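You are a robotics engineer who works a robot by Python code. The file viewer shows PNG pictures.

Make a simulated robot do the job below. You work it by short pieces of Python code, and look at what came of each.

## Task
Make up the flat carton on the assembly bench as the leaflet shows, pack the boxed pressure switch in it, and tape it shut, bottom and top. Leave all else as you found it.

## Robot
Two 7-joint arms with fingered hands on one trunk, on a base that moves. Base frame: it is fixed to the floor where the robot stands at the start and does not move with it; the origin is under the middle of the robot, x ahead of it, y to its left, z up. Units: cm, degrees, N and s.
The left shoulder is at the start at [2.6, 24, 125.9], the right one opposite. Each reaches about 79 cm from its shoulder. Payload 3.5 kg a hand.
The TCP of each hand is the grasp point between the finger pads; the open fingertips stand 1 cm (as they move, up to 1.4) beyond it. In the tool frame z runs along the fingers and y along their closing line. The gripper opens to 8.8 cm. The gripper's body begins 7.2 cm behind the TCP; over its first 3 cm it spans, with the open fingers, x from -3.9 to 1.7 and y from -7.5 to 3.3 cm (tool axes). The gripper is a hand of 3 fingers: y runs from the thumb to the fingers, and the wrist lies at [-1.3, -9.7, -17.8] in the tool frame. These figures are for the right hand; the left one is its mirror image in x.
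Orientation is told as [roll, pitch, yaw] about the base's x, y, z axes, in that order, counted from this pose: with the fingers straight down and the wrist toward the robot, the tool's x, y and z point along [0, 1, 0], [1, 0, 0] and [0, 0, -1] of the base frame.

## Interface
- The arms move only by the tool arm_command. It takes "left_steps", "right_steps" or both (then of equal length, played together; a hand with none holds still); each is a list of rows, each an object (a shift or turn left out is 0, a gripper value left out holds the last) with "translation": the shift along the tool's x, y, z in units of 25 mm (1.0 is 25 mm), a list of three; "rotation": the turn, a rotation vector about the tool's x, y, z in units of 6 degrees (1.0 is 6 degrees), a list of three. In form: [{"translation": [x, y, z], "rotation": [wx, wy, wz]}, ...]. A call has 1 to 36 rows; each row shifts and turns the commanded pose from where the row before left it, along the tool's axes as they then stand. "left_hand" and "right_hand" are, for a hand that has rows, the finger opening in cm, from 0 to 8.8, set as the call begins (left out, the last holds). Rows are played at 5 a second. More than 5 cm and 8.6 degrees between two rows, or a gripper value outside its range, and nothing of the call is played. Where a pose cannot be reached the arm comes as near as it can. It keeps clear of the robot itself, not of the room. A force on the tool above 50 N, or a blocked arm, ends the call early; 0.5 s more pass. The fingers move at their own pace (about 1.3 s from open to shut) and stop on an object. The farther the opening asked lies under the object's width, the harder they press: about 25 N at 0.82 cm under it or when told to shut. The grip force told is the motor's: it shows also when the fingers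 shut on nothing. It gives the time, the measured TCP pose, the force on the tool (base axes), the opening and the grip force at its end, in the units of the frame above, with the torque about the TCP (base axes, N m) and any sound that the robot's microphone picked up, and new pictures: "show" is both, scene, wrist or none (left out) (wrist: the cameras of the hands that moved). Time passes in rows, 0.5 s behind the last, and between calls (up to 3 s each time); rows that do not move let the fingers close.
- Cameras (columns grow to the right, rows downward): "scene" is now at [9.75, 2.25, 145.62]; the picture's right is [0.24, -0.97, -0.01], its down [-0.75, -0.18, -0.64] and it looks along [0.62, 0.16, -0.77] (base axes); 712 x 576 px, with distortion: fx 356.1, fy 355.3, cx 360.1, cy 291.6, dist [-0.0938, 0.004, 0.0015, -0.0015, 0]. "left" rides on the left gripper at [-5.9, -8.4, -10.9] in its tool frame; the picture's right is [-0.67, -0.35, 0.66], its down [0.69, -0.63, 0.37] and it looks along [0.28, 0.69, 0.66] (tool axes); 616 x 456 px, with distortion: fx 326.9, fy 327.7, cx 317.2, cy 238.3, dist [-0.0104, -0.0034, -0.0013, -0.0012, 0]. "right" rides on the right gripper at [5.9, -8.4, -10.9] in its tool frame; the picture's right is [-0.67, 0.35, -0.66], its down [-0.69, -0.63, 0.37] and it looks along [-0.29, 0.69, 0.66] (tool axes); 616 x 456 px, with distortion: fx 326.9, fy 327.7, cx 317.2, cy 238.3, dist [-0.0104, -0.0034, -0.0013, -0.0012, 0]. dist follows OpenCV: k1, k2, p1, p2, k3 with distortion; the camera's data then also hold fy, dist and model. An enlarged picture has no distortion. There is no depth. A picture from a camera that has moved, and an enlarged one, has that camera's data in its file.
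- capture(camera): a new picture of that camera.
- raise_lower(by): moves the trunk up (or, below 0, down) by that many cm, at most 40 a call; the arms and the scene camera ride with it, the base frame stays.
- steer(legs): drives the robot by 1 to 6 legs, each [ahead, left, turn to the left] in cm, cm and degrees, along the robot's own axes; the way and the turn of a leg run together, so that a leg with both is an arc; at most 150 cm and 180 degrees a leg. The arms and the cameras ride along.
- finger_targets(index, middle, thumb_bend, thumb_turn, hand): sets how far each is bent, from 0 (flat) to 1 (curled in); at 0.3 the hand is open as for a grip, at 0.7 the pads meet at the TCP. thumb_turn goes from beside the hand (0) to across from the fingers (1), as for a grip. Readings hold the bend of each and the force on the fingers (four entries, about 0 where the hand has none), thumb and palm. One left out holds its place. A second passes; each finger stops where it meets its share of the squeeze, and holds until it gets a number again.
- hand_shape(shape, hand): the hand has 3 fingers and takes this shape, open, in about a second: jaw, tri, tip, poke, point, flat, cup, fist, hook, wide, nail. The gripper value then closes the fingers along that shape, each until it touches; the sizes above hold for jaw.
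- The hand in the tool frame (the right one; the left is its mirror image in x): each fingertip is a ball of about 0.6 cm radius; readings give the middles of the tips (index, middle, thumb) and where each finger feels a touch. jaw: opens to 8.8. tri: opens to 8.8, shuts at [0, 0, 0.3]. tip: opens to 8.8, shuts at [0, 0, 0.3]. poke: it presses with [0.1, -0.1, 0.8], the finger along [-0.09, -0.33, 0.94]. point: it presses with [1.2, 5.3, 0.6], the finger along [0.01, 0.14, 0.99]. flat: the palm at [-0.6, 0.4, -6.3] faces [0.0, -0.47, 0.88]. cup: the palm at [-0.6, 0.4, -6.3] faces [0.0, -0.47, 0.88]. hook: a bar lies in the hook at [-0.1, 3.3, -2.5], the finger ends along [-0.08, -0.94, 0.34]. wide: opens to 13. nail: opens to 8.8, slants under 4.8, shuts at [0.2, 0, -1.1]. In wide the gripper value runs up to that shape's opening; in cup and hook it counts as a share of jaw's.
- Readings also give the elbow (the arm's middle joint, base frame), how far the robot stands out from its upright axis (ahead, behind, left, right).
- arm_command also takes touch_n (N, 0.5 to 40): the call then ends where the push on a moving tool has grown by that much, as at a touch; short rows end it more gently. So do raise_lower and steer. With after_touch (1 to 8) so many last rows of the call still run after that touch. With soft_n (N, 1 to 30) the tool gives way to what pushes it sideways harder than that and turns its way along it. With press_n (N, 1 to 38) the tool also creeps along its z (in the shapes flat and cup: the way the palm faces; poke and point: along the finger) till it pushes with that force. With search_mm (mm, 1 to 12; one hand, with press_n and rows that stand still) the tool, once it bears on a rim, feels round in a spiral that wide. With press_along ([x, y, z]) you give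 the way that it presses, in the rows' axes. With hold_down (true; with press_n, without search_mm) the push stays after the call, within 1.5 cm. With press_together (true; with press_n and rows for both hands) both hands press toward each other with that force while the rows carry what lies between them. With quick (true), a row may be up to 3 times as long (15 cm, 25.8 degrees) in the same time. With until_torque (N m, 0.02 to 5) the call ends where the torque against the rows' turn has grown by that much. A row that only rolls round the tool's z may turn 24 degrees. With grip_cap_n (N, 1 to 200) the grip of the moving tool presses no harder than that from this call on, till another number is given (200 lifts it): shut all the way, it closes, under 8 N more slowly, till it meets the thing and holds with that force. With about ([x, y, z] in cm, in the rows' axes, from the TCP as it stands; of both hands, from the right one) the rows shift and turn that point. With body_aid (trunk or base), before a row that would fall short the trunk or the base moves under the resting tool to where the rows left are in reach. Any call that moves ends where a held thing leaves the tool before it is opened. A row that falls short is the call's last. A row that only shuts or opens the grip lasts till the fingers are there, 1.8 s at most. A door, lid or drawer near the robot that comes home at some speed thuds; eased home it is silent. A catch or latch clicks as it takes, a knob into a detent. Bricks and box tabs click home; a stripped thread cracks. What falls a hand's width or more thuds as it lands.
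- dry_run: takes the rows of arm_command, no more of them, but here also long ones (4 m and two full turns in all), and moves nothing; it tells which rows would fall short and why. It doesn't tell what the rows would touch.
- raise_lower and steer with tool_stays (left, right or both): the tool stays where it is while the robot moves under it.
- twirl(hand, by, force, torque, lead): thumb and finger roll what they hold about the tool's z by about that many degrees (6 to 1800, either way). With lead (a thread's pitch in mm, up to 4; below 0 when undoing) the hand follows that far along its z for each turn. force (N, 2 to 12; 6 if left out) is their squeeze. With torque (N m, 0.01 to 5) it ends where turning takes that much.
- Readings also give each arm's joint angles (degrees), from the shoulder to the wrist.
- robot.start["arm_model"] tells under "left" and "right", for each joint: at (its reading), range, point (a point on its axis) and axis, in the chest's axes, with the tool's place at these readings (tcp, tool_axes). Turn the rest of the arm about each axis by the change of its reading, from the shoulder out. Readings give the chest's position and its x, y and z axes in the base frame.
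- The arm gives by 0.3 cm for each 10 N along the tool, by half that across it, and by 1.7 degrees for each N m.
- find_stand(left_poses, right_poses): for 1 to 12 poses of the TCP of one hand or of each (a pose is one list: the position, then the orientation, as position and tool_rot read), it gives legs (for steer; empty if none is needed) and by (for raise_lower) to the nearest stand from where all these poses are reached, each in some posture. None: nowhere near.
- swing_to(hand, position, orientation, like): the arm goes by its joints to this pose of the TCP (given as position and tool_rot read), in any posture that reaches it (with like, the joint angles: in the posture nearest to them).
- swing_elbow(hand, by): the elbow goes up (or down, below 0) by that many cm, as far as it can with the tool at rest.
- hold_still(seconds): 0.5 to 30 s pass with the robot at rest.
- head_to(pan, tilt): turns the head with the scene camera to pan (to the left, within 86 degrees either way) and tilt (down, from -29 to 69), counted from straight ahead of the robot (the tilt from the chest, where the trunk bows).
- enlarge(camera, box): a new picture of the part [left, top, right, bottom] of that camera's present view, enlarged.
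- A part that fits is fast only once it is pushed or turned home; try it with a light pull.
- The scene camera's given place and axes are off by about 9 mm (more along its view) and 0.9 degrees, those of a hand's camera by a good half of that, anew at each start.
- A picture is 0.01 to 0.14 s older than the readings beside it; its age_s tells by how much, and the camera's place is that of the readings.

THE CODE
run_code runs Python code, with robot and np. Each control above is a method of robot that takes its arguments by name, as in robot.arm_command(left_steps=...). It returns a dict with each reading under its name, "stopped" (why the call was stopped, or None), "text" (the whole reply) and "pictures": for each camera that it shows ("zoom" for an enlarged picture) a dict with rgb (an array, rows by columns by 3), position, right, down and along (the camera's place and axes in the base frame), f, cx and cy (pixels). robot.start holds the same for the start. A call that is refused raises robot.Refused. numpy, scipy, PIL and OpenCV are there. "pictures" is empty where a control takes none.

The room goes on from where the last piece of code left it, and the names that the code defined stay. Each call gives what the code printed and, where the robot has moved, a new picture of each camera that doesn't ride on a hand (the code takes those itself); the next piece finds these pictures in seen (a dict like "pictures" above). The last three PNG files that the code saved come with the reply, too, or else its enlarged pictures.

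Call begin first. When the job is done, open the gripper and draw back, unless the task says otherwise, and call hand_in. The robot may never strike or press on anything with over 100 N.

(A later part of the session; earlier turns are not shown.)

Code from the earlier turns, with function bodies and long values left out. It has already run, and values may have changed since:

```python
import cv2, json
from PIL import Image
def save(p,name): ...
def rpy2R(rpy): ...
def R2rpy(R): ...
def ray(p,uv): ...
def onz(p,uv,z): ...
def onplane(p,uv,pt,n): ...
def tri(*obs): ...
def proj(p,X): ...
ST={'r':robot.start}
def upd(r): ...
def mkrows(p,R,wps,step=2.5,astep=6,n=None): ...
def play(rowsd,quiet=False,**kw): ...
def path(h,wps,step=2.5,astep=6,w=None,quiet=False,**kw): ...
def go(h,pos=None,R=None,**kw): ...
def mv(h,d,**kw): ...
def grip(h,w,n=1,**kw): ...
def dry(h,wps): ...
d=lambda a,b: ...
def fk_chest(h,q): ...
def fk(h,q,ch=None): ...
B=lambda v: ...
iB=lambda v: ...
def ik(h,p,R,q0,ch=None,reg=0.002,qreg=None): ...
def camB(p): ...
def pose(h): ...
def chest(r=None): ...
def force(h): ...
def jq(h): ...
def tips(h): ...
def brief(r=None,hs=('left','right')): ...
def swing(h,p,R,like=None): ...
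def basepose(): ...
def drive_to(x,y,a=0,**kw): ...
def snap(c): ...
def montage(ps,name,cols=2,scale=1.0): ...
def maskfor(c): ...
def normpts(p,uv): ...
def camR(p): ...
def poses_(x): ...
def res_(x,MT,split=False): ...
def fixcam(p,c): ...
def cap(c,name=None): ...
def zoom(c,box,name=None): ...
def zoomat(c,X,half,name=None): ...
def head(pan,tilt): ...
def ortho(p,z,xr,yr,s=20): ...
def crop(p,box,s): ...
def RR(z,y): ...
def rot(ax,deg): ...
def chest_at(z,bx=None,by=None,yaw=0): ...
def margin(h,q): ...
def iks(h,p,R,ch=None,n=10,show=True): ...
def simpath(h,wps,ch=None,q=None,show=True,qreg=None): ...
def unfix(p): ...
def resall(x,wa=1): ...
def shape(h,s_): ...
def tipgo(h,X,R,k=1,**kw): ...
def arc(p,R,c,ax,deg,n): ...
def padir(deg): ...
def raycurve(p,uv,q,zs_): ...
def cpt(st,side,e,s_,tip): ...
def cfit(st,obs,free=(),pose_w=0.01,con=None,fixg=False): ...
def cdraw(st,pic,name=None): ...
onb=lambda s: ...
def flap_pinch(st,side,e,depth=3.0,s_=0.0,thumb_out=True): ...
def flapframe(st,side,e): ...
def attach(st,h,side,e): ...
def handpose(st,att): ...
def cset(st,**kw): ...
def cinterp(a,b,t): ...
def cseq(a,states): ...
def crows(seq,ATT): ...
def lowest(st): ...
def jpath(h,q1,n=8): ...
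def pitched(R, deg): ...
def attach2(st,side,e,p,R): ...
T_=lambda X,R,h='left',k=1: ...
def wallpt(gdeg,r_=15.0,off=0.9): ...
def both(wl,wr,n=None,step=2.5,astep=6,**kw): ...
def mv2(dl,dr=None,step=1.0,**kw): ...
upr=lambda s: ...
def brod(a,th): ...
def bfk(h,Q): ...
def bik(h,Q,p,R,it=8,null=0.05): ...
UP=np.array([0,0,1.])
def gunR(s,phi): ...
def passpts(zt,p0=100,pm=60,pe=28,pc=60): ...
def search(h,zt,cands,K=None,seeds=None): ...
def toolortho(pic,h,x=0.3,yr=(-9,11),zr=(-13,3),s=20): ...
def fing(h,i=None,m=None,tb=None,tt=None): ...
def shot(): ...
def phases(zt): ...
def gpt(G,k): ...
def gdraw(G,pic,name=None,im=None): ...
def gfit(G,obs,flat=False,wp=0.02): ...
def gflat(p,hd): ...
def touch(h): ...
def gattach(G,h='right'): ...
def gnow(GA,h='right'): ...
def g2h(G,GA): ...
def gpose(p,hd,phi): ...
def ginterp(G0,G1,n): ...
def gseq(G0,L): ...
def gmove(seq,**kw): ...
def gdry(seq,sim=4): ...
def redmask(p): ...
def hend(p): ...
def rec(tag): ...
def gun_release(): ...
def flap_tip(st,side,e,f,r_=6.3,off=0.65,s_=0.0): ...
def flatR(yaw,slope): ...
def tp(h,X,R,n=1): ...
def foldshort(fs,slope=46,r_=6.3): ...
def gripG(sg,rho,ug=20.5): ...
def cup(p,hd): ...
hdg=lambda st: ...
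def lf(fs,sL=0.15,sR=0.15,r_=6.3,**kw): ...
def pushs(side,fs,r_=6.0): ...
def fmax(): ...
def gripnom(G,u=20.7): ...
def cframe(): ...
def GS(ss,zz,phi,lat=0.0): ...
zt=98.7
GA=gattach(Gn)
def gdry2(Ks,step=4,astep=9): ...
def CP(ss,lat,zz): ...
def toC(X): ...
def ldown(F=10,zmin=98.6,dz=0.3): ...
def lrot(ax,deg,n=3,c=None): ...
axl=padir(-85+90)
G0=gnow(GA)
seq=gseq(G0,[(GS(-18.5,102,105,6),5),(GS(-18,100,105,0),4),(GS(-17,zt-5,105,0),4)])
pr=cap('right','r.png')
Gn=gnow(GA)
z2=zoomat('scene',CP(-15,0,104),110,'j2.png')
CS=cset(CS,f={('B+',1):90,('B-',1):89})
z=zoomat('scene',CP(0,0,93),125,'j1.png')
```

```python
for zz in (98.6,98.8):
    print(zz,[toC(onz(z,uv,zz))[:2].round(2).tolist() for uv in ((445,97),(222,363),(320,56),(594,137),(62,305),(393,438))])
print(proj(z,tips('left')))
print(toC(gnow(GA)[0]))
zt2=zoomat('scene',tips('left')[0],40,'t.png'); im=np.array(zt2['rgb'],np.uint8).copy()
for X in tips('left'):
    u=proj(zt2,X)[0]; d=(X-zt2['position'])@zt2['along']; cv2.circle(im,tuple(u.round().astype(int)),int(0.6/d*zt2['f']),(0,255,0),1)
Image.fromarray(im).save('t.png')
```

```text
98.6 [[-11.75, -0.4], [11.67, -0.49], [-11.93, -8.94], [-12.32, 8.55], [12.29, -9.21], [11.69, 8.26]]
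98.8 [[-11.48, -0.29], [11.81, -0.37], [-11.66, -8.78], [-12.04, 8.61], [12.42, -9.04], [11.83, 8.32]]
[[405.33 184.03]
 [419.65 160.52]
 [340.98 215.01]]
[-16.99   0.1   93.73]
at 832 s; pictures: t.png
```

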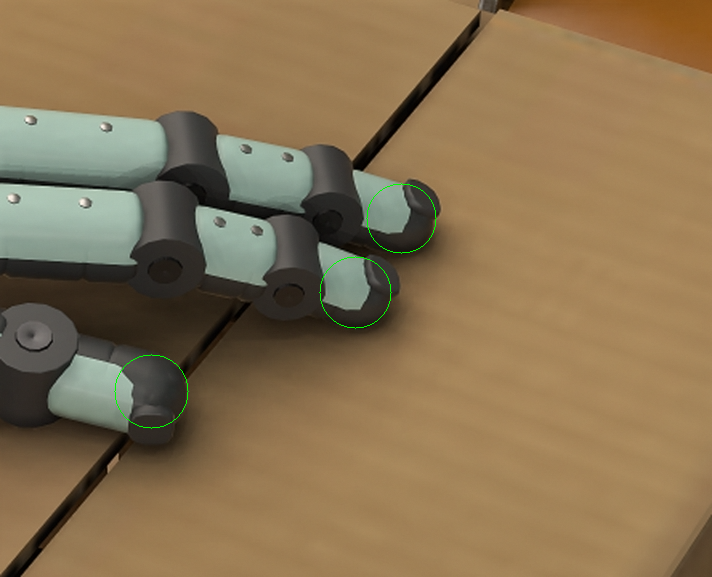

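```python
c_,s_,b_,hd=cframe(); CS['p']=CS['p']+b_*(-0.35)
GCOM=np.array([5.2,13.0,0.0]); GW=4.62
def gload(show=True):
    c,s,b,hd=cframe(); r=ST['r']; F=force('right'); M=iB(r['right_moment']); p,R=pose('right'); g=gnow(GA)
    com=g[0]+g[1]@GCOM; Fe=F+UP*GW; Me=M-np.cross((com-p)/100,-UP*GW)   # about TCP
    rr=(g[0]-p)/100
    # least squares roller force from F (noise .4) and M (noise .025)
    Sx=np.array([[0,-rr[2],rr[1]],[rr[2],0,-rr[0]],[-rr[1],rr[0],0]])
    Fr=np.linalg.lstsq(np.r_[np.eye(3)/0.4,Sx/0.03],np.r_[Fe/0.4,Me/0.03],rcond=None)[0]
    T=np.array([s,b,UP]); u=g[1][:,1]; phi=np.degrees(np.arctan2(u@UP,u@s))
    if show: print('roller',toC(g[0]).round(2),'phi %.1f'%phi,'Fr',(T@Fr).round(1),'F',(T@Fe).round(1),'M',(T@Me).round(2),'| L',(T@force('left')).round(1),'ff',r['right_finger forces'],r.get('stopped') or '',[l for l in r.get('text','').split('\n') if 'sound' in l or 'heard' in l])
    return T@Fr
def still(t=0.6): return upd(robot.hold_still(seconds=t))
GC=[-17,zt-5,105,0.0]
def gto(ss=None,zz=None,phi=None,lat=None,n=None,show=True,hold=0.6,**kw):
    """move the commanded gun pose; rows are relative to the last commanded pose"""
    global GC
    N=[GC[0] if ss is None else ss,GC[1] if zz is None else zz,GC[2] if phi is None else phi,GC[3] if lat is None else lat]
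    n=n or int(max(2,np.ceil(max(np.hypot(N[0]-GC[0],N[1]-GC[1])/0.5,abs(N[2]-GC[2])/2.5))))
    seq=[GS(*(np.array(GC)+(np.array(N)-np.array(GC))*i/n)) for i in range(1,n+1)]
    rows=mkrows(*g2h(GS(*GC),GA),[(*g2h(g,GA),1) for g in seq])
    r=play({'right':rows},quiet=True,**kw); GC=N
    ex=[l for l in r['text'].split('\n') if l and not l.startswith(('t:','left_','right_','trunk travel','robot x','stands out','chest ','head pan','stops so far')) and 'joints allow' not in l]
    if ex: print('  >',ex)
    if hold: still(hold)
    if show: return gload()
gmove([GS(-16,93.2,105)]*2); GC=[-16,93.2,105,0.0]; still(1); gload()
gto(-14.6)
for ss in (-14.2,-13.9,-13.6,-13.3,-13.0,-12.7):
    f=gto(ss)
    if f[0]<-1.5: break
```

```text
t=833.0 stopped=None
 right: p=[ 97.43   4.85 112.32] rpy=[ 85.1  12.9 -47.7] F=[ 0.3 -0.2 -3.9] M=[ 0.17 -0.21 -0.04] w=2.5 g=28.0 ff=[10.0, 9.9, 0.0, 0.1, 9.4, 25.9] j=[ 78  12  -7  50  13 -45 130] elb=[ 52.  -9. 106.]
  > stops so far: 1, the hardest at 52 N
roller [-15.99  -0.13  92.99] phi 105.2 Fr [-0.5 -0.2  1.1] F [ 0.6 -0.4  1.6] M [ 0.02  0.01 -0.01] | L [-0.1  1.  11.9] ff [10.0, 9.9, 0.0, 0.1, 9.5, 25.9]  []
roller [-14.5   -0.25  92.99] phi 105.2 Fr [-0.1  0.1  0.3] F [-0.1  0.6  0.4] M [ 0.   -0.01  0.03] | L [-0.5 -1.1 12.2] ff [10.0, 9.8, 0.0, 0.1, 9.5, 25.8]  []
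roller [-14.07  -0.2   93.14] phi 105.2 Fr [0.  0.1 0.3] F [ 0.9 -0.2  0.7] M [ 0.04 -0.02  0.01] | L [ 0.2  1.7 12.4] ff [10.0, 9.8, 0.1, 0.0, 9.5, 25.8]  []
roller [-13.71  -0.37  93.1 ] phi 105.2 Fr [-0.2  0.1  0.1] F [-0.2  0.8  0.3] M [ 0.03  0.04 -0.01] | L [-0.5  0.9 12.3] ff [9.9, 9.9, 0.0, 0.0, 9.8, 26.0]  []
roller [-13.55  -0.24  92.85] phi 105.0 Fr [-0.3  0.2 -0.5] F [-0.3 -0.2 -0.6] M [0.03 0.12 0.02] | L [-0.8  0.6 11.1] ff [9.9, 10.0, 0.0, 0.1, 10.5, 26.5]  []
roller [-13.41  -0.21  92.92] phi 105.0 Fr [-1.4 -0.   0.8] F [-0.9  0.   1.1] M [0.03 0.19 0.07] | L [-1.5  0.6 10.8] ff [9.9, 10.2, 0.0, 0.0, 11.5, 27.3]  []
roller [-13.03  -0.08  92.97] phi 104.9 Fr [-1.3  0.2  0.2] F [-1.6  0.4  0. ] M [0.04 0.22 0.09] | L [-1.6  0.6 13.1] ff [10.0, 10.4, 0.0, 0.0, 12.6, 28.3]  []
roller [-12.79  -0.29  92.99] phi 104.8 Fr [-1.6  0.1  0.2] F [-1.3 -0.4  0.2] M [0.04 0.28 0.11] | L [-0.7  1.  11.8] ff [9.9, 10.4, 0.1, 0.0, 13.2, 28.9]  []
at 845 s; pictures: scene
```

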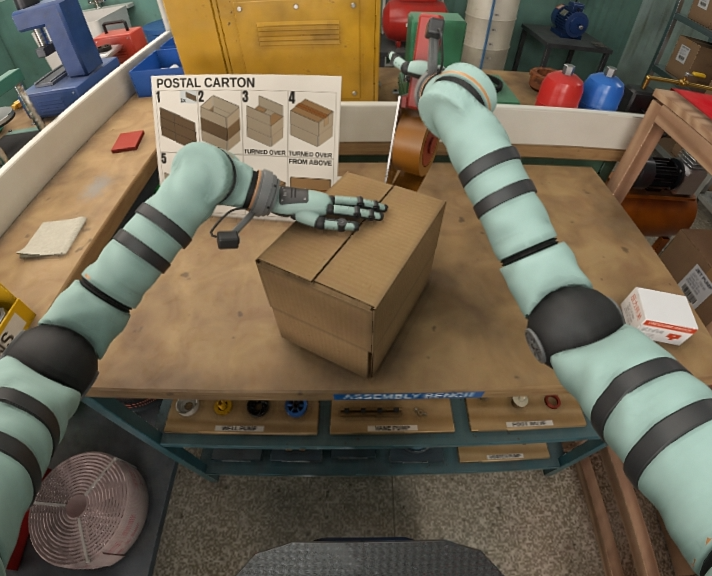

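```python
print(hend(cap('right','r.png')))
for ss in (-12.3,-11.9,-11.5):
    f=gto(ss)
    if f[0]<-2.9: break
print(hend(cap('right','r.png')))
for zz in (93.7,94.2,94.8): gto(zz=zz,hold=1)
print(hend(cap('right','r.png')))
Gn=gnow(GA); z2=zoomat('scene',CP(-15,0,104),110,'j2.png'); gdraw(Gn,z2,'d.png')
```

```text
[266.21  82.84]
roller [-12.34  -0.09  92.98] phi 104.7 Fr [-2.2  0.1  0.7] F [-1.7  0.1  0.9] M [0.04 0.37 0.13] | L [-0.8  1.8 12.3] ff [10.2, 10.7, 0.1, 0.0, 14.3, 29.9]  []
roller [-11.88  -0.32  92.81] phi 104.7 Fr [-2.9  0.2  1. ] F [-2.3  0.3  1.3] M [0.09 0.47 0.18] | L [ 0.6 -0.  11.8] ff [10.5, 11.0, 0.0, 0.0, 15.9, 31.2]  []
[265.88  82.04]
roller [-11.89  -0.25  93.34] phi 104.7 Fr [-3.  -0.2  1.2] F [-3.3 -0.5  0.9] M [0.05 0.45 0.11] | L [ 0.3 -0.1 11.2] ff [10.5, 11.3, 0.1, 0.1, 16.1, 31.2]  []
roller [-11.89  -0.46  94.02] phi 104.8 Fr [-2.6  0.1  0.6] F [-3.3  0.9  0.4] M [0.03 0.41 0.15] | L [ 0.4  0.1 11.4] ff [10.4, 11.2, 0.0, 0.0, 15.7, 30.9]  []
roller [-11.88  -0.44  94.5 ] phi 104.9 Fr [-2.7 -0.1  0.8] F [-3.  -0.4  0.5] M [0.03 0.42 0.13] | L [-0.5  0.6 11.6] ff [10.4, 11.5, 0.1, 0.0, 15.5, 30.8]  []
[266.66  81.15]
at 854 s; pictures: scene, r.png, j2.png, d.png
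```

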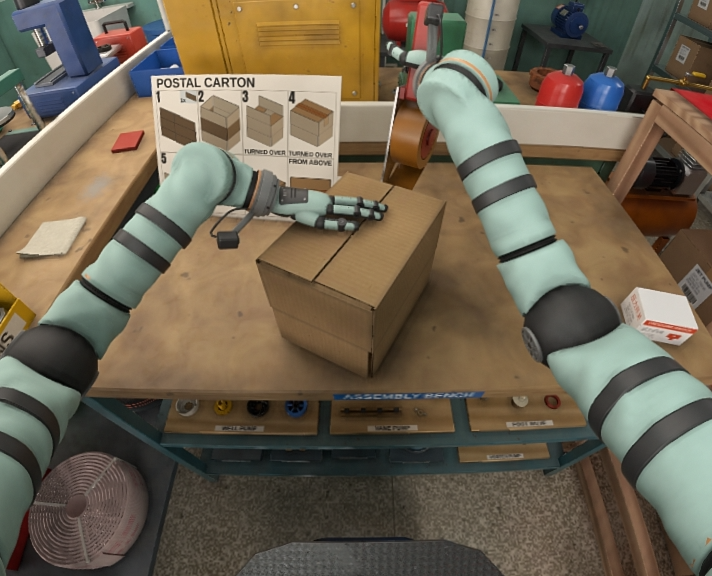

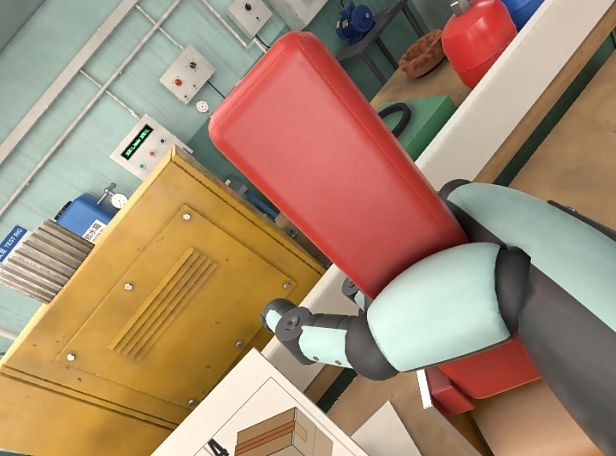

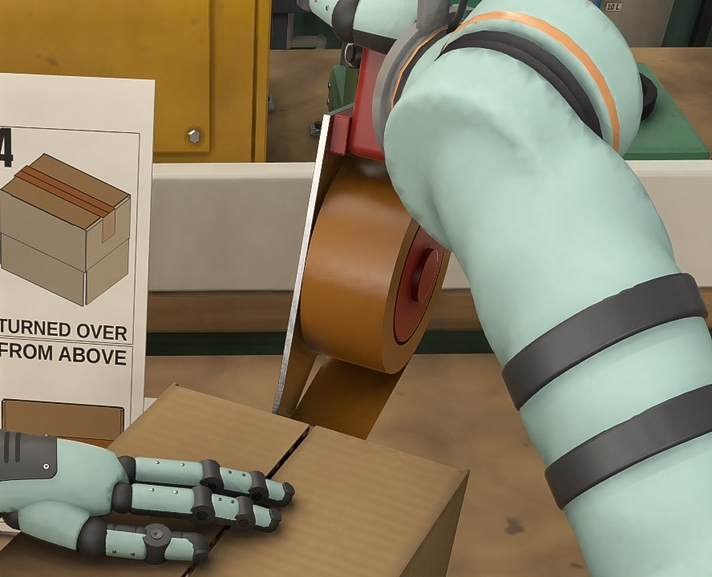

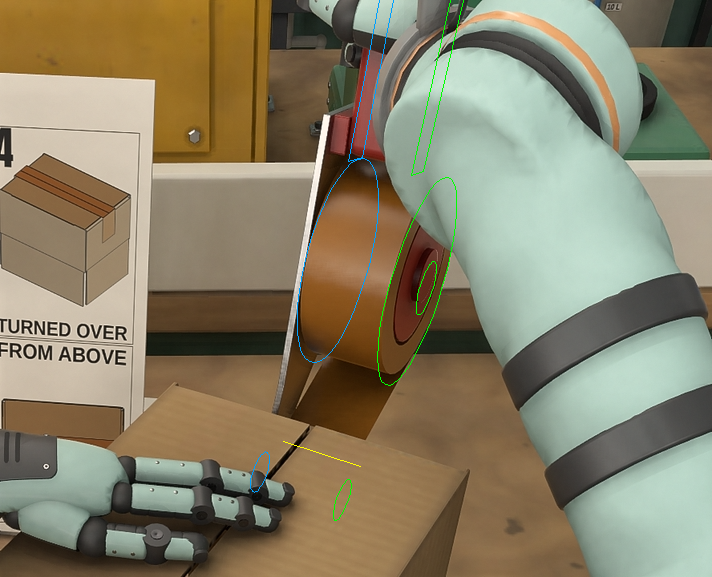

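```python
gto(-11.6)
for zz in (96.0,97.2,98.2): gto(zz=zz,hold=1)
z2=zoomat('scene',CP(-12,0,99),45,'j2.png')
```

```text
roller [-11.75  -0.34  94.52] phi 104.8 Fr [-3.1 -0.2  1.2] F [-2.7 -0.8  1.3] M [0.05 0.48 0.15] | L [-0.   0.4 11.7] ff [10.6, 11.6, 0.0, 0.1, 16.3, 31.3]  []
roller [-11.69  -0.39  95.64] phi 104.7 Fr [-3.  -0.2  0.6] F [-3.3 -1.   0.2] M [-0.    0.5   0.16] | L [-0.8 -0.2 11.2] ff [10.7, 11.7, 0.1, 0.0, 16.6, 31.1]  []
roller [-11.7   -0.5   96.93] phi 104.8 Fr [-2.5 -0.1  0.6] F [-2.5 -0.6  0.4] M [0.01 0.42 0.16] | L [ 1.   0.6 11.5] ff [10.7, 11.9, 0.0, 0.1, 16.2, 31.0]  []
roller [-11.64  -0.36  97.8 ] phi 104.8 Fr [-2.7 -0.1  0.8] F [-1.9 -1.2  0.9] M [0.03 0.45 0.15] | L [ 1.5  0.5 11.5] ff [10.7, 12.0, 0.1, 0.0, 16.1, 30.9]  []
at 861 s; pictures: scene, j2.png
```

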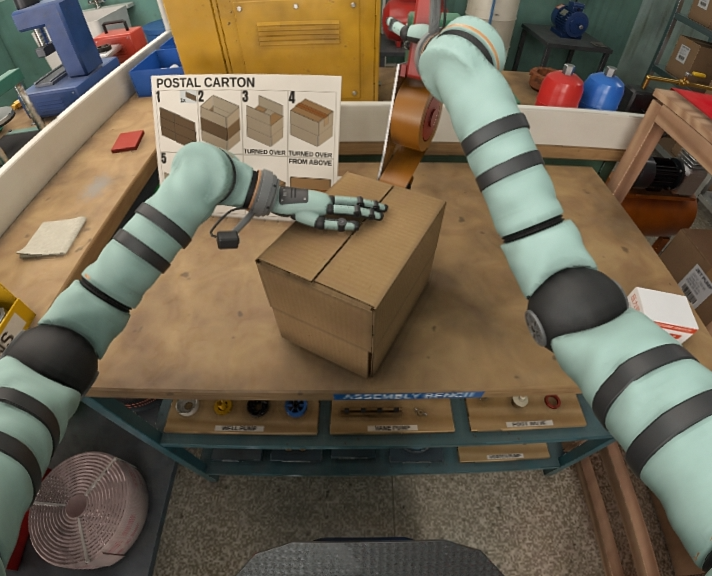

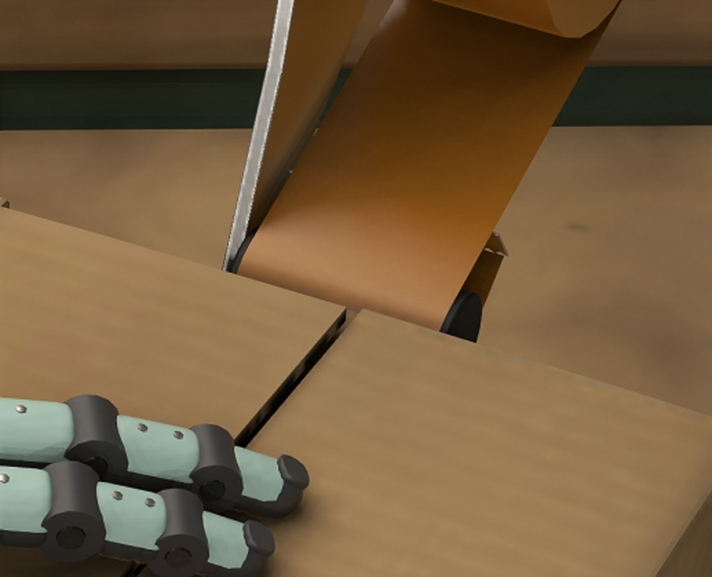

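```python
gto(-13.6,98.6); gto(-13.7,100.2); gto(-13.7,101.7)
z2=zoomat('scene',CP(-12,0,100),45,'j2.png')
```

```text
roller [-13.48  -0.15  98.39] phi 105.1 Fr [-0.2 -0.   0.2] F [-0.5  0.5  0.2] M [ 0.01  0.01 -0.02] | L [ 0.7  0.7 11.4] ff [9.8, 10.2, 0.1, 0.0, 9.7, 25.8]  []
roller [-13.62  -0.41 100.04] phi 105.0 Fr [-0.5 -0.2  1.1] F [-0.3 -0.1  1.2] M [ 0.03 -0.02 -0.01] | L [ 0.7  0.4 10.8] ff [9.7, 10.0, 0.0, 0.1, 9.6, 25.6]  []
roller [-13.56  -0.34 101.35] phi 105.1 Fr [-0.  -0.   0.2] F [ 0.8 -0.1  0.6] M [ 0.03  0.02 -0.03] | L [ 0.2  0.3 11. ] ff [9.8, 10.1, 0.0, 0.1, 9.5, 25.6]  []
at 867 s; pictures: scene, j2.png
```

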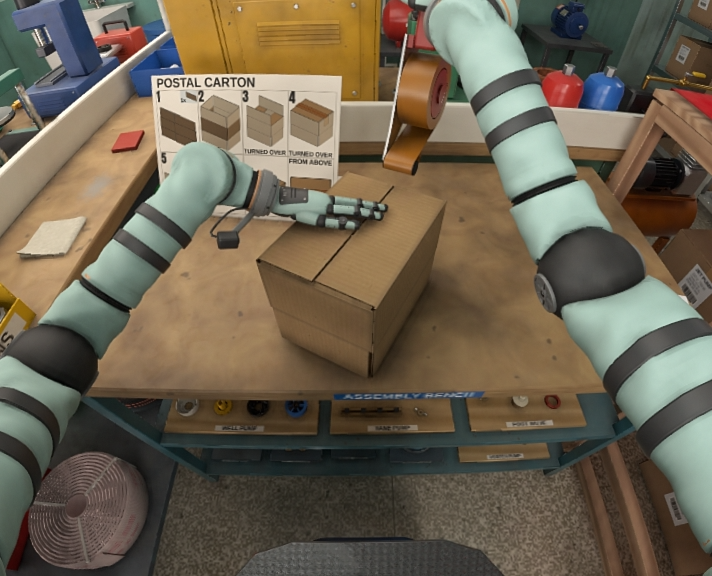

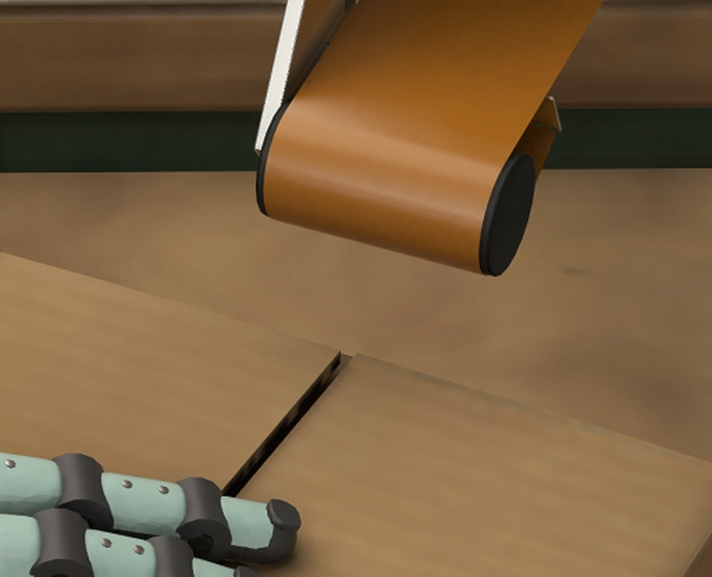

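```python
simpath('right',[g2h(GS(-15,93.2,ph),GA) for ph in (105,110,114,118)])
gto(-15,100.5,show=False); gto(-15,93.4,112)
gto(-13.6)
for ss in (-12.6,-11.8,-11.2,-10.6,-10.1,-9.6):
    f=gto(ss); print(hend(cap('right','r.png')))
    if f[0]<-5.5: break
Gn=gnow(GA); z2=zoomat('scene',CP(-15,0,104),110,'j2.png'); gdraw(Gn,z2,'d.png')
```

```text
[ 96.5    5.29 112.56] [ 77.  10.  -6.  53.  12. -47. 130.] err 0.0 m 33 elb [ 52.  -8. 105.]
   [ 97.93   4.48 111.54] [ 81.  11.  -4.  44.  16. -46. 128.] err 0.0 m 34 elb [ 52.  -8. 107.]
   [ 99.02   3.86 110.63] [ 85.  11.  -3.  35.  19. -43. 125.] err 0.0 m 33 elb [ 53.  -8. 109.]
   [100.05   3.28 109.64] [ 92.  12.  -1.  19.  23. -37. 119.] err 0.0 m 17 elb [ 53.  -7. 113.]
roller [-14.99  -0.35  93.18] phi 112.0 Fr [0.  0.  0.1] F [-0.   0.1  0.1] M [ 0.01 -0.02  0.  ] | L [ 0.4 -0.9 11.4] ff [9.7, 9.8, 0.0, 0.0, 10.0, 25.9]  []
roller [-13.65  -0.32  93.01] phi 111.9 Fr [-0.4 -0.2  0.6] F [-0.5  0.5  0.7] M [-0.01  0.01 -0.01] | L [ 0.3 -0.3 11.3] ff [9.8, 9.8, 0.1, 0.0, 9.8, 26.0]  []
roller [-12.72  -0.34  92.91] phi 111.6 Fr [-1.9 -0.2  0.4] F [-2.2 -0.5  0.1] M [-0.01  0.28  0.09] | L [ 0.5  0.6 11.8] ff [10.3, 10.6, 0.0, 0.1, 14.0, 29.8]  []
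[260.24  86.65]
roller [-11.94  -0.36  92.79] phi 111.3 Fr [-2.5  0.2  0.2] F [-2.3 -0.6  0.1] M [0.04 0.42 0.18] | L [ 2.  -0.8 11.4] ff [10.8, 11.3, 0.0, 0.0, 17.0, 32.7]  []
[262.21  84.62]
roller [-11.43  -0.26  92.72] phi 111.0 Fr [-3.5  0.2  0.8] F [-3.8  0.2  0.6] M [0.08 0.54 0.22] | L [ 1.1 -0.9 11.6] ff [11.4, 11.9, 0.0, 0.0, 18.7, 33.6]  []
[263.09  83.91]
roller [-10.99  -0.17  93.02] phi 110.9 Fr [-4.   0.4  0.4] F [-3.9 -0.1  0.3] M [0.1  0.67 0.28] | L [ 1.2  0.2 11.5] ff [11.5, 12.1, 0.0, 0.1, 20.7, 31.8]  []
[264.69  82.67]
roller [-10.4   -0.29  92.99] phi 111.2 Fr [-3.7  0.2  0.7] F [-3.7  0.2  0.7] M [0.09 0.58 0.22] | L [ 1.  -0.6 11.5] ff [12.0, 12.8, 0.0, 0.0, 20.7, 30.9]  []
[265.1   82.49]
roller [-9.74 -0.3  92.97] phi 111.2 Fr [-3.4  0.2  1.1] F [-2.6  0.3  1.7] M [0.11 0.51 0.19] | L [ 1.1 -0.4 11.7] ff [12.4, 12.8, 0.0, 0.0, 20.6, 30.7]  []
[265.29  82.88]
at 884 s; pictures: scene, r.png, j2.png, d.png
```

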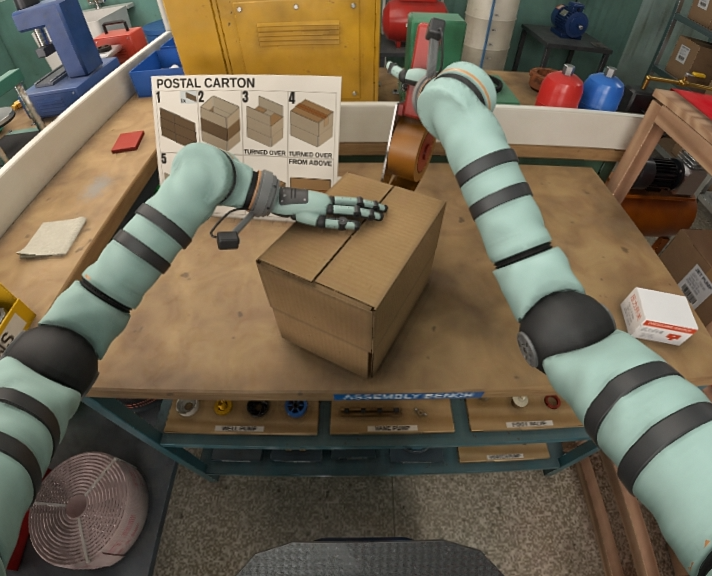

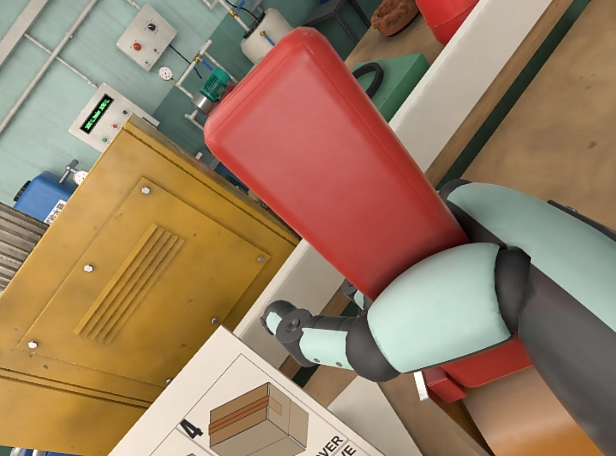

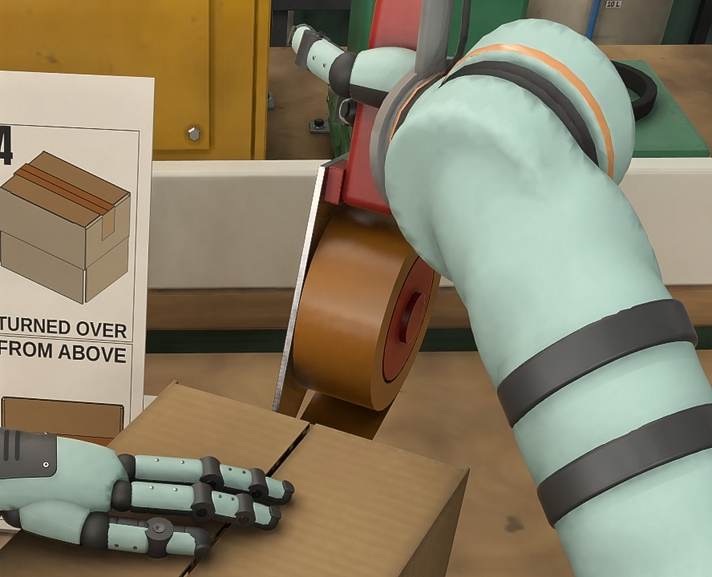

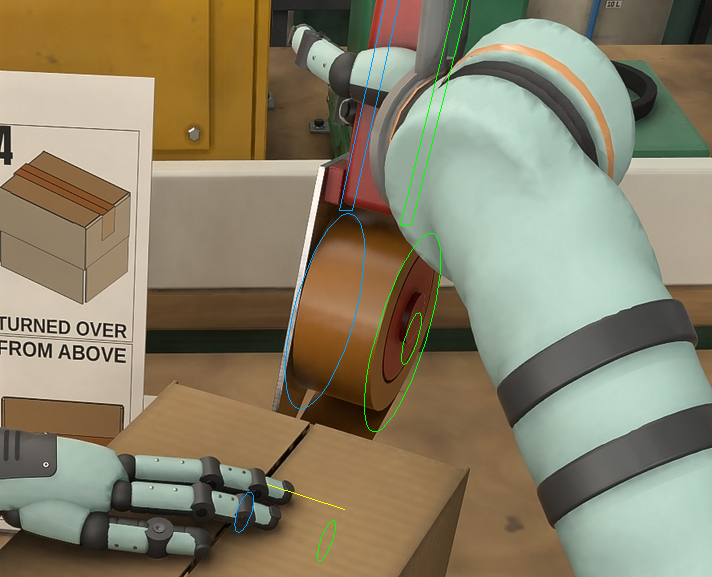

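```python
for zz in (95.0,96.6,98.0): gto(zz=zz,hold=0.8)
gto(-11.5,98.0); gto(-13.2,98.4); gto(-13.7,100.2); gto(-13.7,101.9)
z2=zoomat('scene',CP(-13,0,100),45,'j2.png')
Gn=gnow(GA); z3=zoomat('scene',CP(-15,0,109),110,'j3.png'); gdraw(Gn,z3,'d.png')
```

```text
roller [-9.69 -0.19 94.39] phi 111.5 Fr [-1.8 -0.   0.4] F [-1.7  0.7  0.7] M [0.01 0.29 0.07] | L [-0.3  0.  12.3] ff [11.5, 11.9, 0.1, 0.1, 16.8, 28.9]  []
roller [-9.64 -0.26 96.24] phi 111.5 Fr [-2.3 -0.1  1.4] F [-2.8  0.6  1.2] M [0.05 0.24 0.07] | L [ 0.6  0.8 12.4] ff [11.5, 11.8, 0.0, 0.1, 16.9, 29.3]  []
roller [-9.67 -0.28 97.6 ] phi 111.5 Fr [-1.9  0.1  0.5] F [-2.1  0.4  0.4] M [0.06 0.27 0.09] | L [ 0.1  0.4 11.1] ff [11.6, 11.8, 0.0, 0.0, 17.0, 29.4]  []
roller [-11.3   -0.33  97.66] phi 112.2 Fr [-0.   0.1  0.2] F [ 0.1 -0.6  0.1] M [ 0.04 -0.02  0.03] | L [ 0.1  0.  11.9] ff [11.3, 12.2, 0.0, 0.0, 12.1, 31.5]  []
roller [-13.19  -0.35  98.09] phi 112.2 Fr [0.  0.2 0.3] F [-0.5  0.5  0. ] M [ 0.07 -0.05 -0.01] | L [ 0.1  0.4 11.6] ff [11.2, 12.4, 0.1, 0.0, 12.1, 31.1]  []
roller [-13.65  -0.25  99.94] phi 112.2 Fr [-0.1  0.1  0.4] F [0.5 0.2 0.8] M [ 0.04 -0.02  0.03] | L [ 0.1  0.3 11.5] ff [11.2, 12.3, 0.0, 0.0, 12.2, 31.0]  []
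roller [-13.68  -0.41 101.59] phi 112.2 Fr [ 0.1 -0.2  0.3] F [-0.3 -0.7 -0.1] M [ 0.03 -0.05 -0.06] | L [ 0.1 -0.6 10.9] ff [11.2, 12.3, 0.0, 0.1, 12.2, 31.0]  []
at 898 s; pictures: scene, j2.png, j3.png, d.png
```

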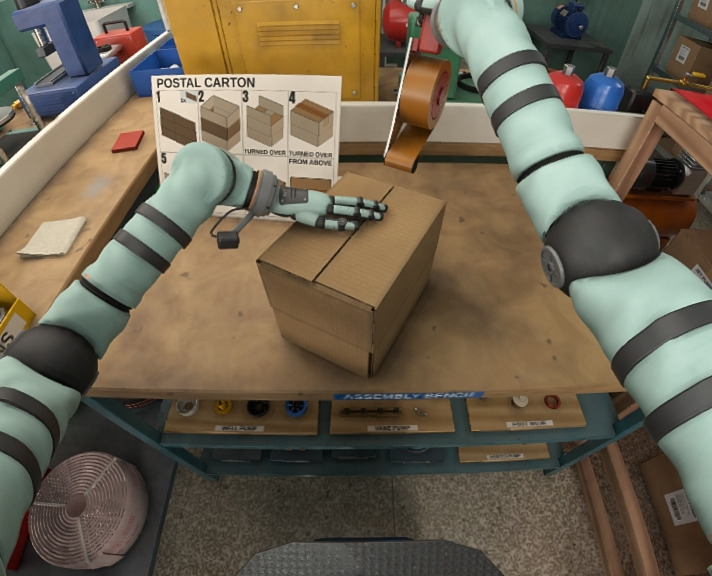

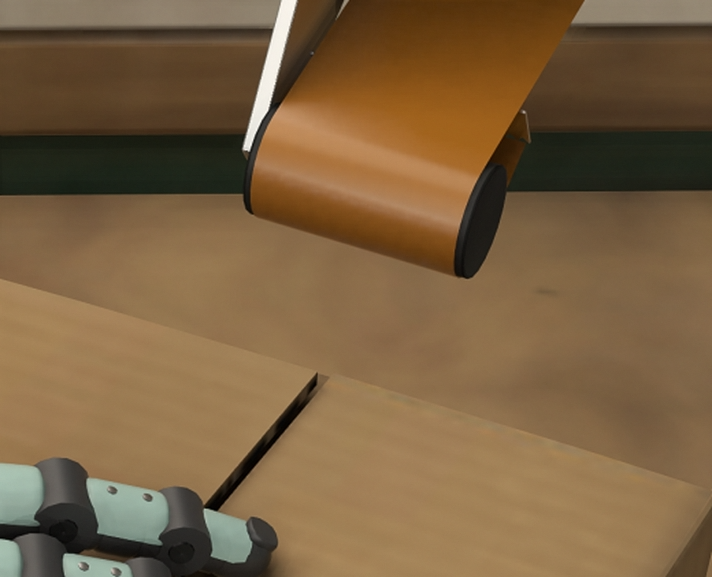

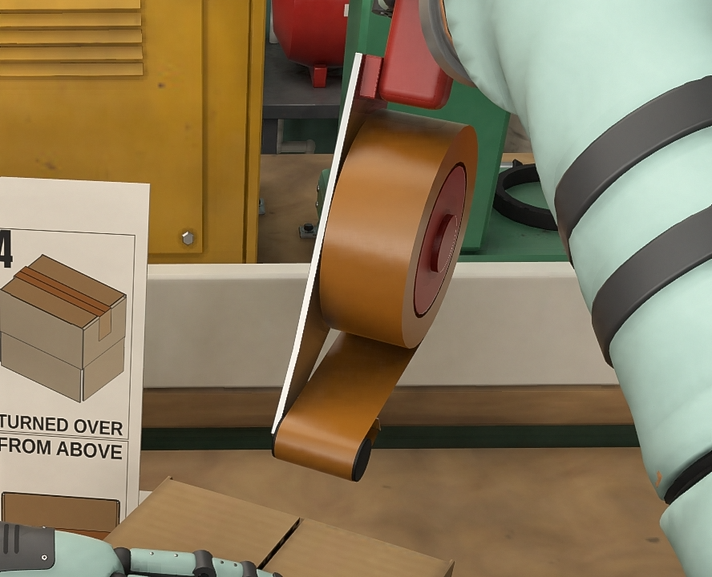

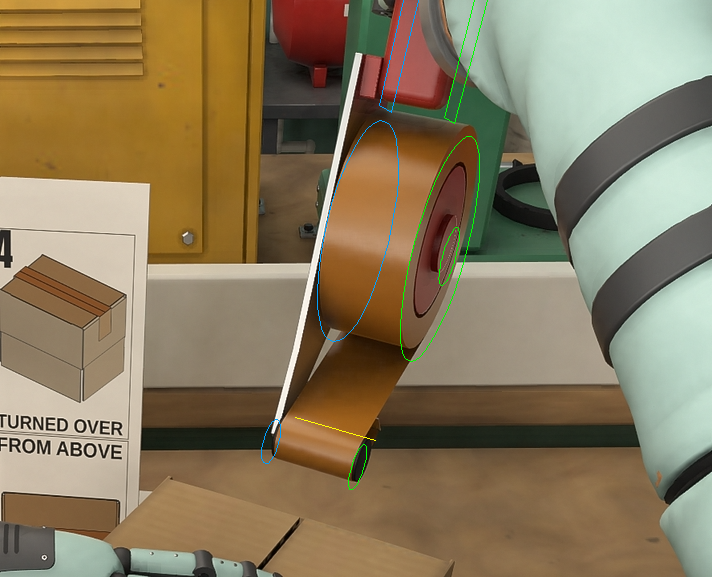

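```python
K2=[(-7,zt+1.2,90),(2,zt+1.2,85),(12.2,zt+1.2,70),(13.55,zt,35),(13.55,zt-6,33),(14,zt-6,48),(14,zt-6,65)]
for hd_ in (150.5,140,130,120,110):
    out=[]
    for ph in (140,155,170):
        K0=[(-13.55,zt-5.5,ph),(-13.55,zt,ph-10),(-12.2,zt+1.2,110),(-7,zt+1.2,90)]
        cands=[(1,0,hd_,dx,dy,cz) for dx in (49,55) for dy in (-24,-16,-8,0,8,16) for cz in (100,107,114,120,126)]
        sc,Qs=search('right',zt,cands,K=K0); idx=np.argsort(-sc)[:3]
        print(hd_,ph,[(cands[i][3:],round(sc[i])) for i in idx],Qs[idx[0]][0].round(0))
    cands=[(1,0,hd_,dx,dy,cz) for dx in (50,56,62) for dy in (-8,0,8,16,24,32,40) for cz in (107,114,120,126)]
    sc,Qs=search('right',zt,cands,K=K2); idx=np.argsort(-sc)[:5]
    print('   end',[(cands[i][3:],round(sc[i])) for i in idx],Qs[idx[0]][4].round(0))
```

```text
150.5 140 [((49, 8, 100), 32), ((49, 8, 107), 30), ((49, 16, 100), 30)] [  94.   18.   25.   58.   42. -102.  135.]
150.5 155 [((49, 0, 100), 22), ((49, 8, 100), 20), ((49, -8, 100), 14)] [101.  14.  29.  37.  36. -96. 140.]
150.5 170 [((49, 0, 100), -2), ((49, 8, 100), -2), ((49, -8, 100), -3)] [111.  24.  -2.   2.  68. -82. 136.]
   end [((62, 0, 120), 23), ((62, 8, 126), 22), ((62, 8, 120), 21), ((56, 0, 126), 20), ((50, 0, 120), 20)] [  81.    1. -106.   86.   -9. -136. -149.]
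140 140 [((55, 8, 100), 29), ((49, 8, 114), 29), ((49, 0, 100), 28)] [ 98.  23.  25.  44.  31. -90. 135.]
140 155 [((49, 8, 100), 31), ((49, 0, 100), 29), ((49, 8, 107), 28)] [  96.   14.   49.   58.  133.  113. -115.]
140 170 [((49, 0, 100), 27), ((49, 8, 100), 27), ((49, -8, 100), 23)] [  97.    9.   52.   49.  132.  112. -104.]
   end [((50, 8, 126), 23), ((62, 8, 126), 23), ((56, 8, 126), 23), ((56, 8, 120), 23), ((56, 8, 114), 22)] [ 25.   0. -79.  88.  39.  93. -60.]
130 140 [((55, 16, 100), 37), ((55, 16, 107), 34), ((49, 0, 100), 31)] [ 92.  29.  34.  55.  29. -98. 135.]
130 155 [((55, 8, 100), 32), ((49, 0, 100), 31), ((49, 8, 100), 30)] [  99.   18.   52.   48.  132.  100. -103.]
130 170 [((49, 0, 100), 30), ((49, 8, 100), 30), ((49, 8, 107), 27)] [  85.    9.   41.   70.  131.  128. -103.]
   end [((56, 16, 126), 26), ((56, 16, 120), 25), ((62, 16, 120), 24), ((62, 16, 107), 24), ((62, 16, 126), 23)] [ 30.   3. -68.  82.  42.  93. -56.]
120 140 [((55, 16, 100), 34), ((55, 8, 100), 34), ((55, 16, 107), 32)] [  91.   21.   46.   70.   17. -106.  136.]
120 155 [((55, 8, 100), 34), ((55, 16, 100), 33), ((55, 16, 107), 32)] [  88.   18.   42.   68.  130.  115. -102.]
120 170 [((55, 8, 100), 34), ((55, 0, 100), 31), ((55, 8, 107), 31)] [  89.   19.   52.   59.  130.  117. -101.]
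   end [((56, 24, 126), 28), ((62, 24, 120), 27), ((56, 24, 120), 27), ((62, 24, 107), 26), ((62, 24, 126), 26)] [ 29.   5. -61.  80.  42.  95. -58.]
110 140 [((55, 16, 100), 36), ((55, 8, 100), 35), ((55, 8, 107), 34)] [  81.   26.   37.   83.  128.  119. -106.]
110 155 [((55, 16, 100), 36), ((55, 8, 107), 32), ((55, 16, 107), 31)] [  83.   26.   46.   75.  128.  121. -106.]
110 170 [((55, 16, 100), 36), ((55, 16, 107), 32), ((55, 8, 107), 31)] [  83.   27.   55.   66.  128.  124. -106.]
   end [((56, 32, 126), 31), ((62, 32, 120), 30), ((62, 24, 107), 29), ((62, 32, 107), 28), ((56, 32, 120), 28)] [ 30.   8. -52.  77.  42.  96. -58.]
at 898 s; pictures: none, as the robot has not moved
```

```python
c1=chest_at(100,22.0,13.2)
print('left'); simpath('left',[(pose('left')[0],pose('left')[1])],ch=c1,q=jq('left'))
print('right'); simpath('right',[g2h(GS(*k),GA) for k in [(-16,102,112),(-17,97,135),(-16,93.2,155),(-13.55,93.2,155),(-13.55,98.5,150),(-12.2,99.9,120),(-9,99.9,100)]],ch=c1,q=jq('right'))
mv('left',[0,0,3.5],step=0.5,quiet=True)
gto(-17,103,112,show=False)
mv('left',[-3,14,4],step=2.5,quiet=True)
fing('right',1,1,1,None)
r=drive_to(22.0,13.2,0,tool_stays='both'); brief()
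upd(robot.raise_lower(by=-13.5,tool_stays='both')); brief(); print(chest())
```

```text
left
   [73.6  17.14 94.16] [ 72.  45. -20. 106. 122. -86.   2.] err 0.0 m 38 elb [59. 51. 90.]
right
   [ 99.35   3.67 119.9 ] [104.  17.   5.  66.  34. -93. 138.] err 0.0 m 34 elb [ 64.  -8. 101.]
   [105.4    0.25 108.37] [106.  21.   7.  40.  42. -86. 138.] err 0.0 m 34 elb [ 64.  -9. 103.]
   [106.92  -0.61  97.38] [111.  23.  11.  11.  46. -77. 132.] err 0.95 m 9 elb [ 64. -10. 105.]
   [104.79   0.6   97.38] [116.  23.   9.   2.  47. -74. 130.] err 0.7 m 0 elb [ 64.  -9. 108.]
   [104.4    0.82 104.56] [122.  24.   6.   2.  48. -76. 131.] err 0.74 m 0 elb [ 63.  -8. 111.]
   [ 98.1    4.38 115.81] [134.  20.  -4.   2.  38. -66. 125.] err 7.29 m 0 elb [ 60.  -4. 116.]
   [ 89.77   9.09 120.12] [142.  12.  -5.   2.  21. -63. 130.] err 14.08 m 0 elb [ 56.   1. 119.]
  > ['right hand out of reach, approached as far as the arm can: row 7 (row 7: the arm is stretched; short by 0.5 cm and 0.0 degrees)']
{'index': 1, 'middle': 1, 'thumb_bend': 1} -> [0.91, 0.92, 0.45, 0.94] [[0.45, -1.2, -3.48], [-0.87, -1.23, -3.49], [1.61, -1.91, 0.2]] [11.3, 12.2, 0.0, 0.0, 20.9, 38.8]
base (array([15.05, 13.01]), -0.5999999999999996) None
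t=906.4 stopped=None
 left: p=[ 70.8   31.   101.07] rpy=[  2.3 -21.5 -85.7] F=[-0.   0.4 -0.2] M=[ 0.03 -0.01 -0.05] w=8.05 g=0.0 ff=[0.0, 0.0, 0.0, 0.1, 0.0, 0.0] j=[ 57  54 -21  85 139 -92 -27] elb=[ 45.  56. 104.]
 right: p=[100.27   3.64 120.37] rpy=[ 82.7  19.6 -48.5] F=[ 0.2 -0.4 -3.7] M=[ 0.15 -0.17 -0.02] w=2.52 g=41.5 ff=[11.3, 12.3, 0.0, 0.0, 20.6, 38.6] j=[110  14  -2   1  26 -31 112] elb=[ 52.  -5. 123.]
  > stops so far: 1, the hardest at 52 N
  > cut short: leg 1
t=907.2 stopped=None
 left: p=[ 70.72  30.85 101.22] rpy=[  2.5 -21.5 -85.8] F=[0.4 0.5 0.2] M=[-0.   -0.02  0.04] w=8.05 g=0.1 ff=[0.1, 0.1, 0.1, 0.0, 0.0, 0.1] j=[ 58  54 -21  85 140 -92 -26] elb=[ 45.  56. 104.]
 right: p=[100.5    3.62 120.58] rpy=[ 82.7  19.6 -48.5] F=[ 0.1 -0.7 -3.4] M=[ 0.12 -0.17  0.  ] w=2.52 g=41.3 ff=[11.3, 12.4, 0.1, 0.0, 20.3, 38.4] j=[111  14  -2   2  26 -33 113] elb=[ 52.  -5. 123.]
  > right hand out of reach, approached as far as the arm can: row 1
  > stops so far: 1, the hardest at 52 N
(array([ 18.  ,  13.05, 112.75]), array([[ 0.99,  0.01,  0.17],
       [-0.01,  1.  , -0.  ],
       [-0.17, -0.  ,  0.99]]))
at 907 s; pictures: scene
```

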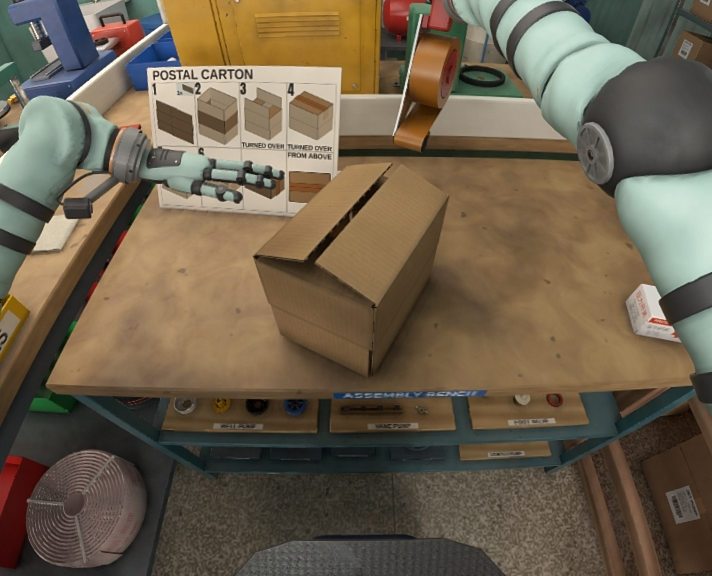

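```python
gmove(gseq(gnow(GA),[(GS(-12,106,95,4),6)])); 
print([l for l in robot.start['text'].split('\n') if 'stands out' in l],[l for l in ST['r']['text'].split('\n') if 'stands out' in l])
head(0,69); ps=cap('scene','s.png')
```

```text
t=907.9 stopped=None
 right: p=[100.36   3.84 120.5 ] rpy=[ 82.7  19.6 -48.5] F=[ 0.7  0.1 -4.6] M=[ 0.09 -0.17  0.03] w=2.52 g=40.5 ff=[11.4, 12.5, 0.1, 0.1, 20.2, 38.3] j=[110  14  -2   3  26 -34 114] elb=[ 53.  -5. 122.]
  > right hand out of reach, approached as far as the arm can: row 1 (row 1: joint 4 at its end (1 is at the shoulder); short by 2.1 cm and 3.0 degrees)
  > stops so far: 1, the hardest at 52 N
['stands out: [51.8, 23.0, 52.0, 30.6]'] ['stands out: [85.6, 24.6, 51.3, 30.4]']
at 909 s; pictures: scene, s.png
```

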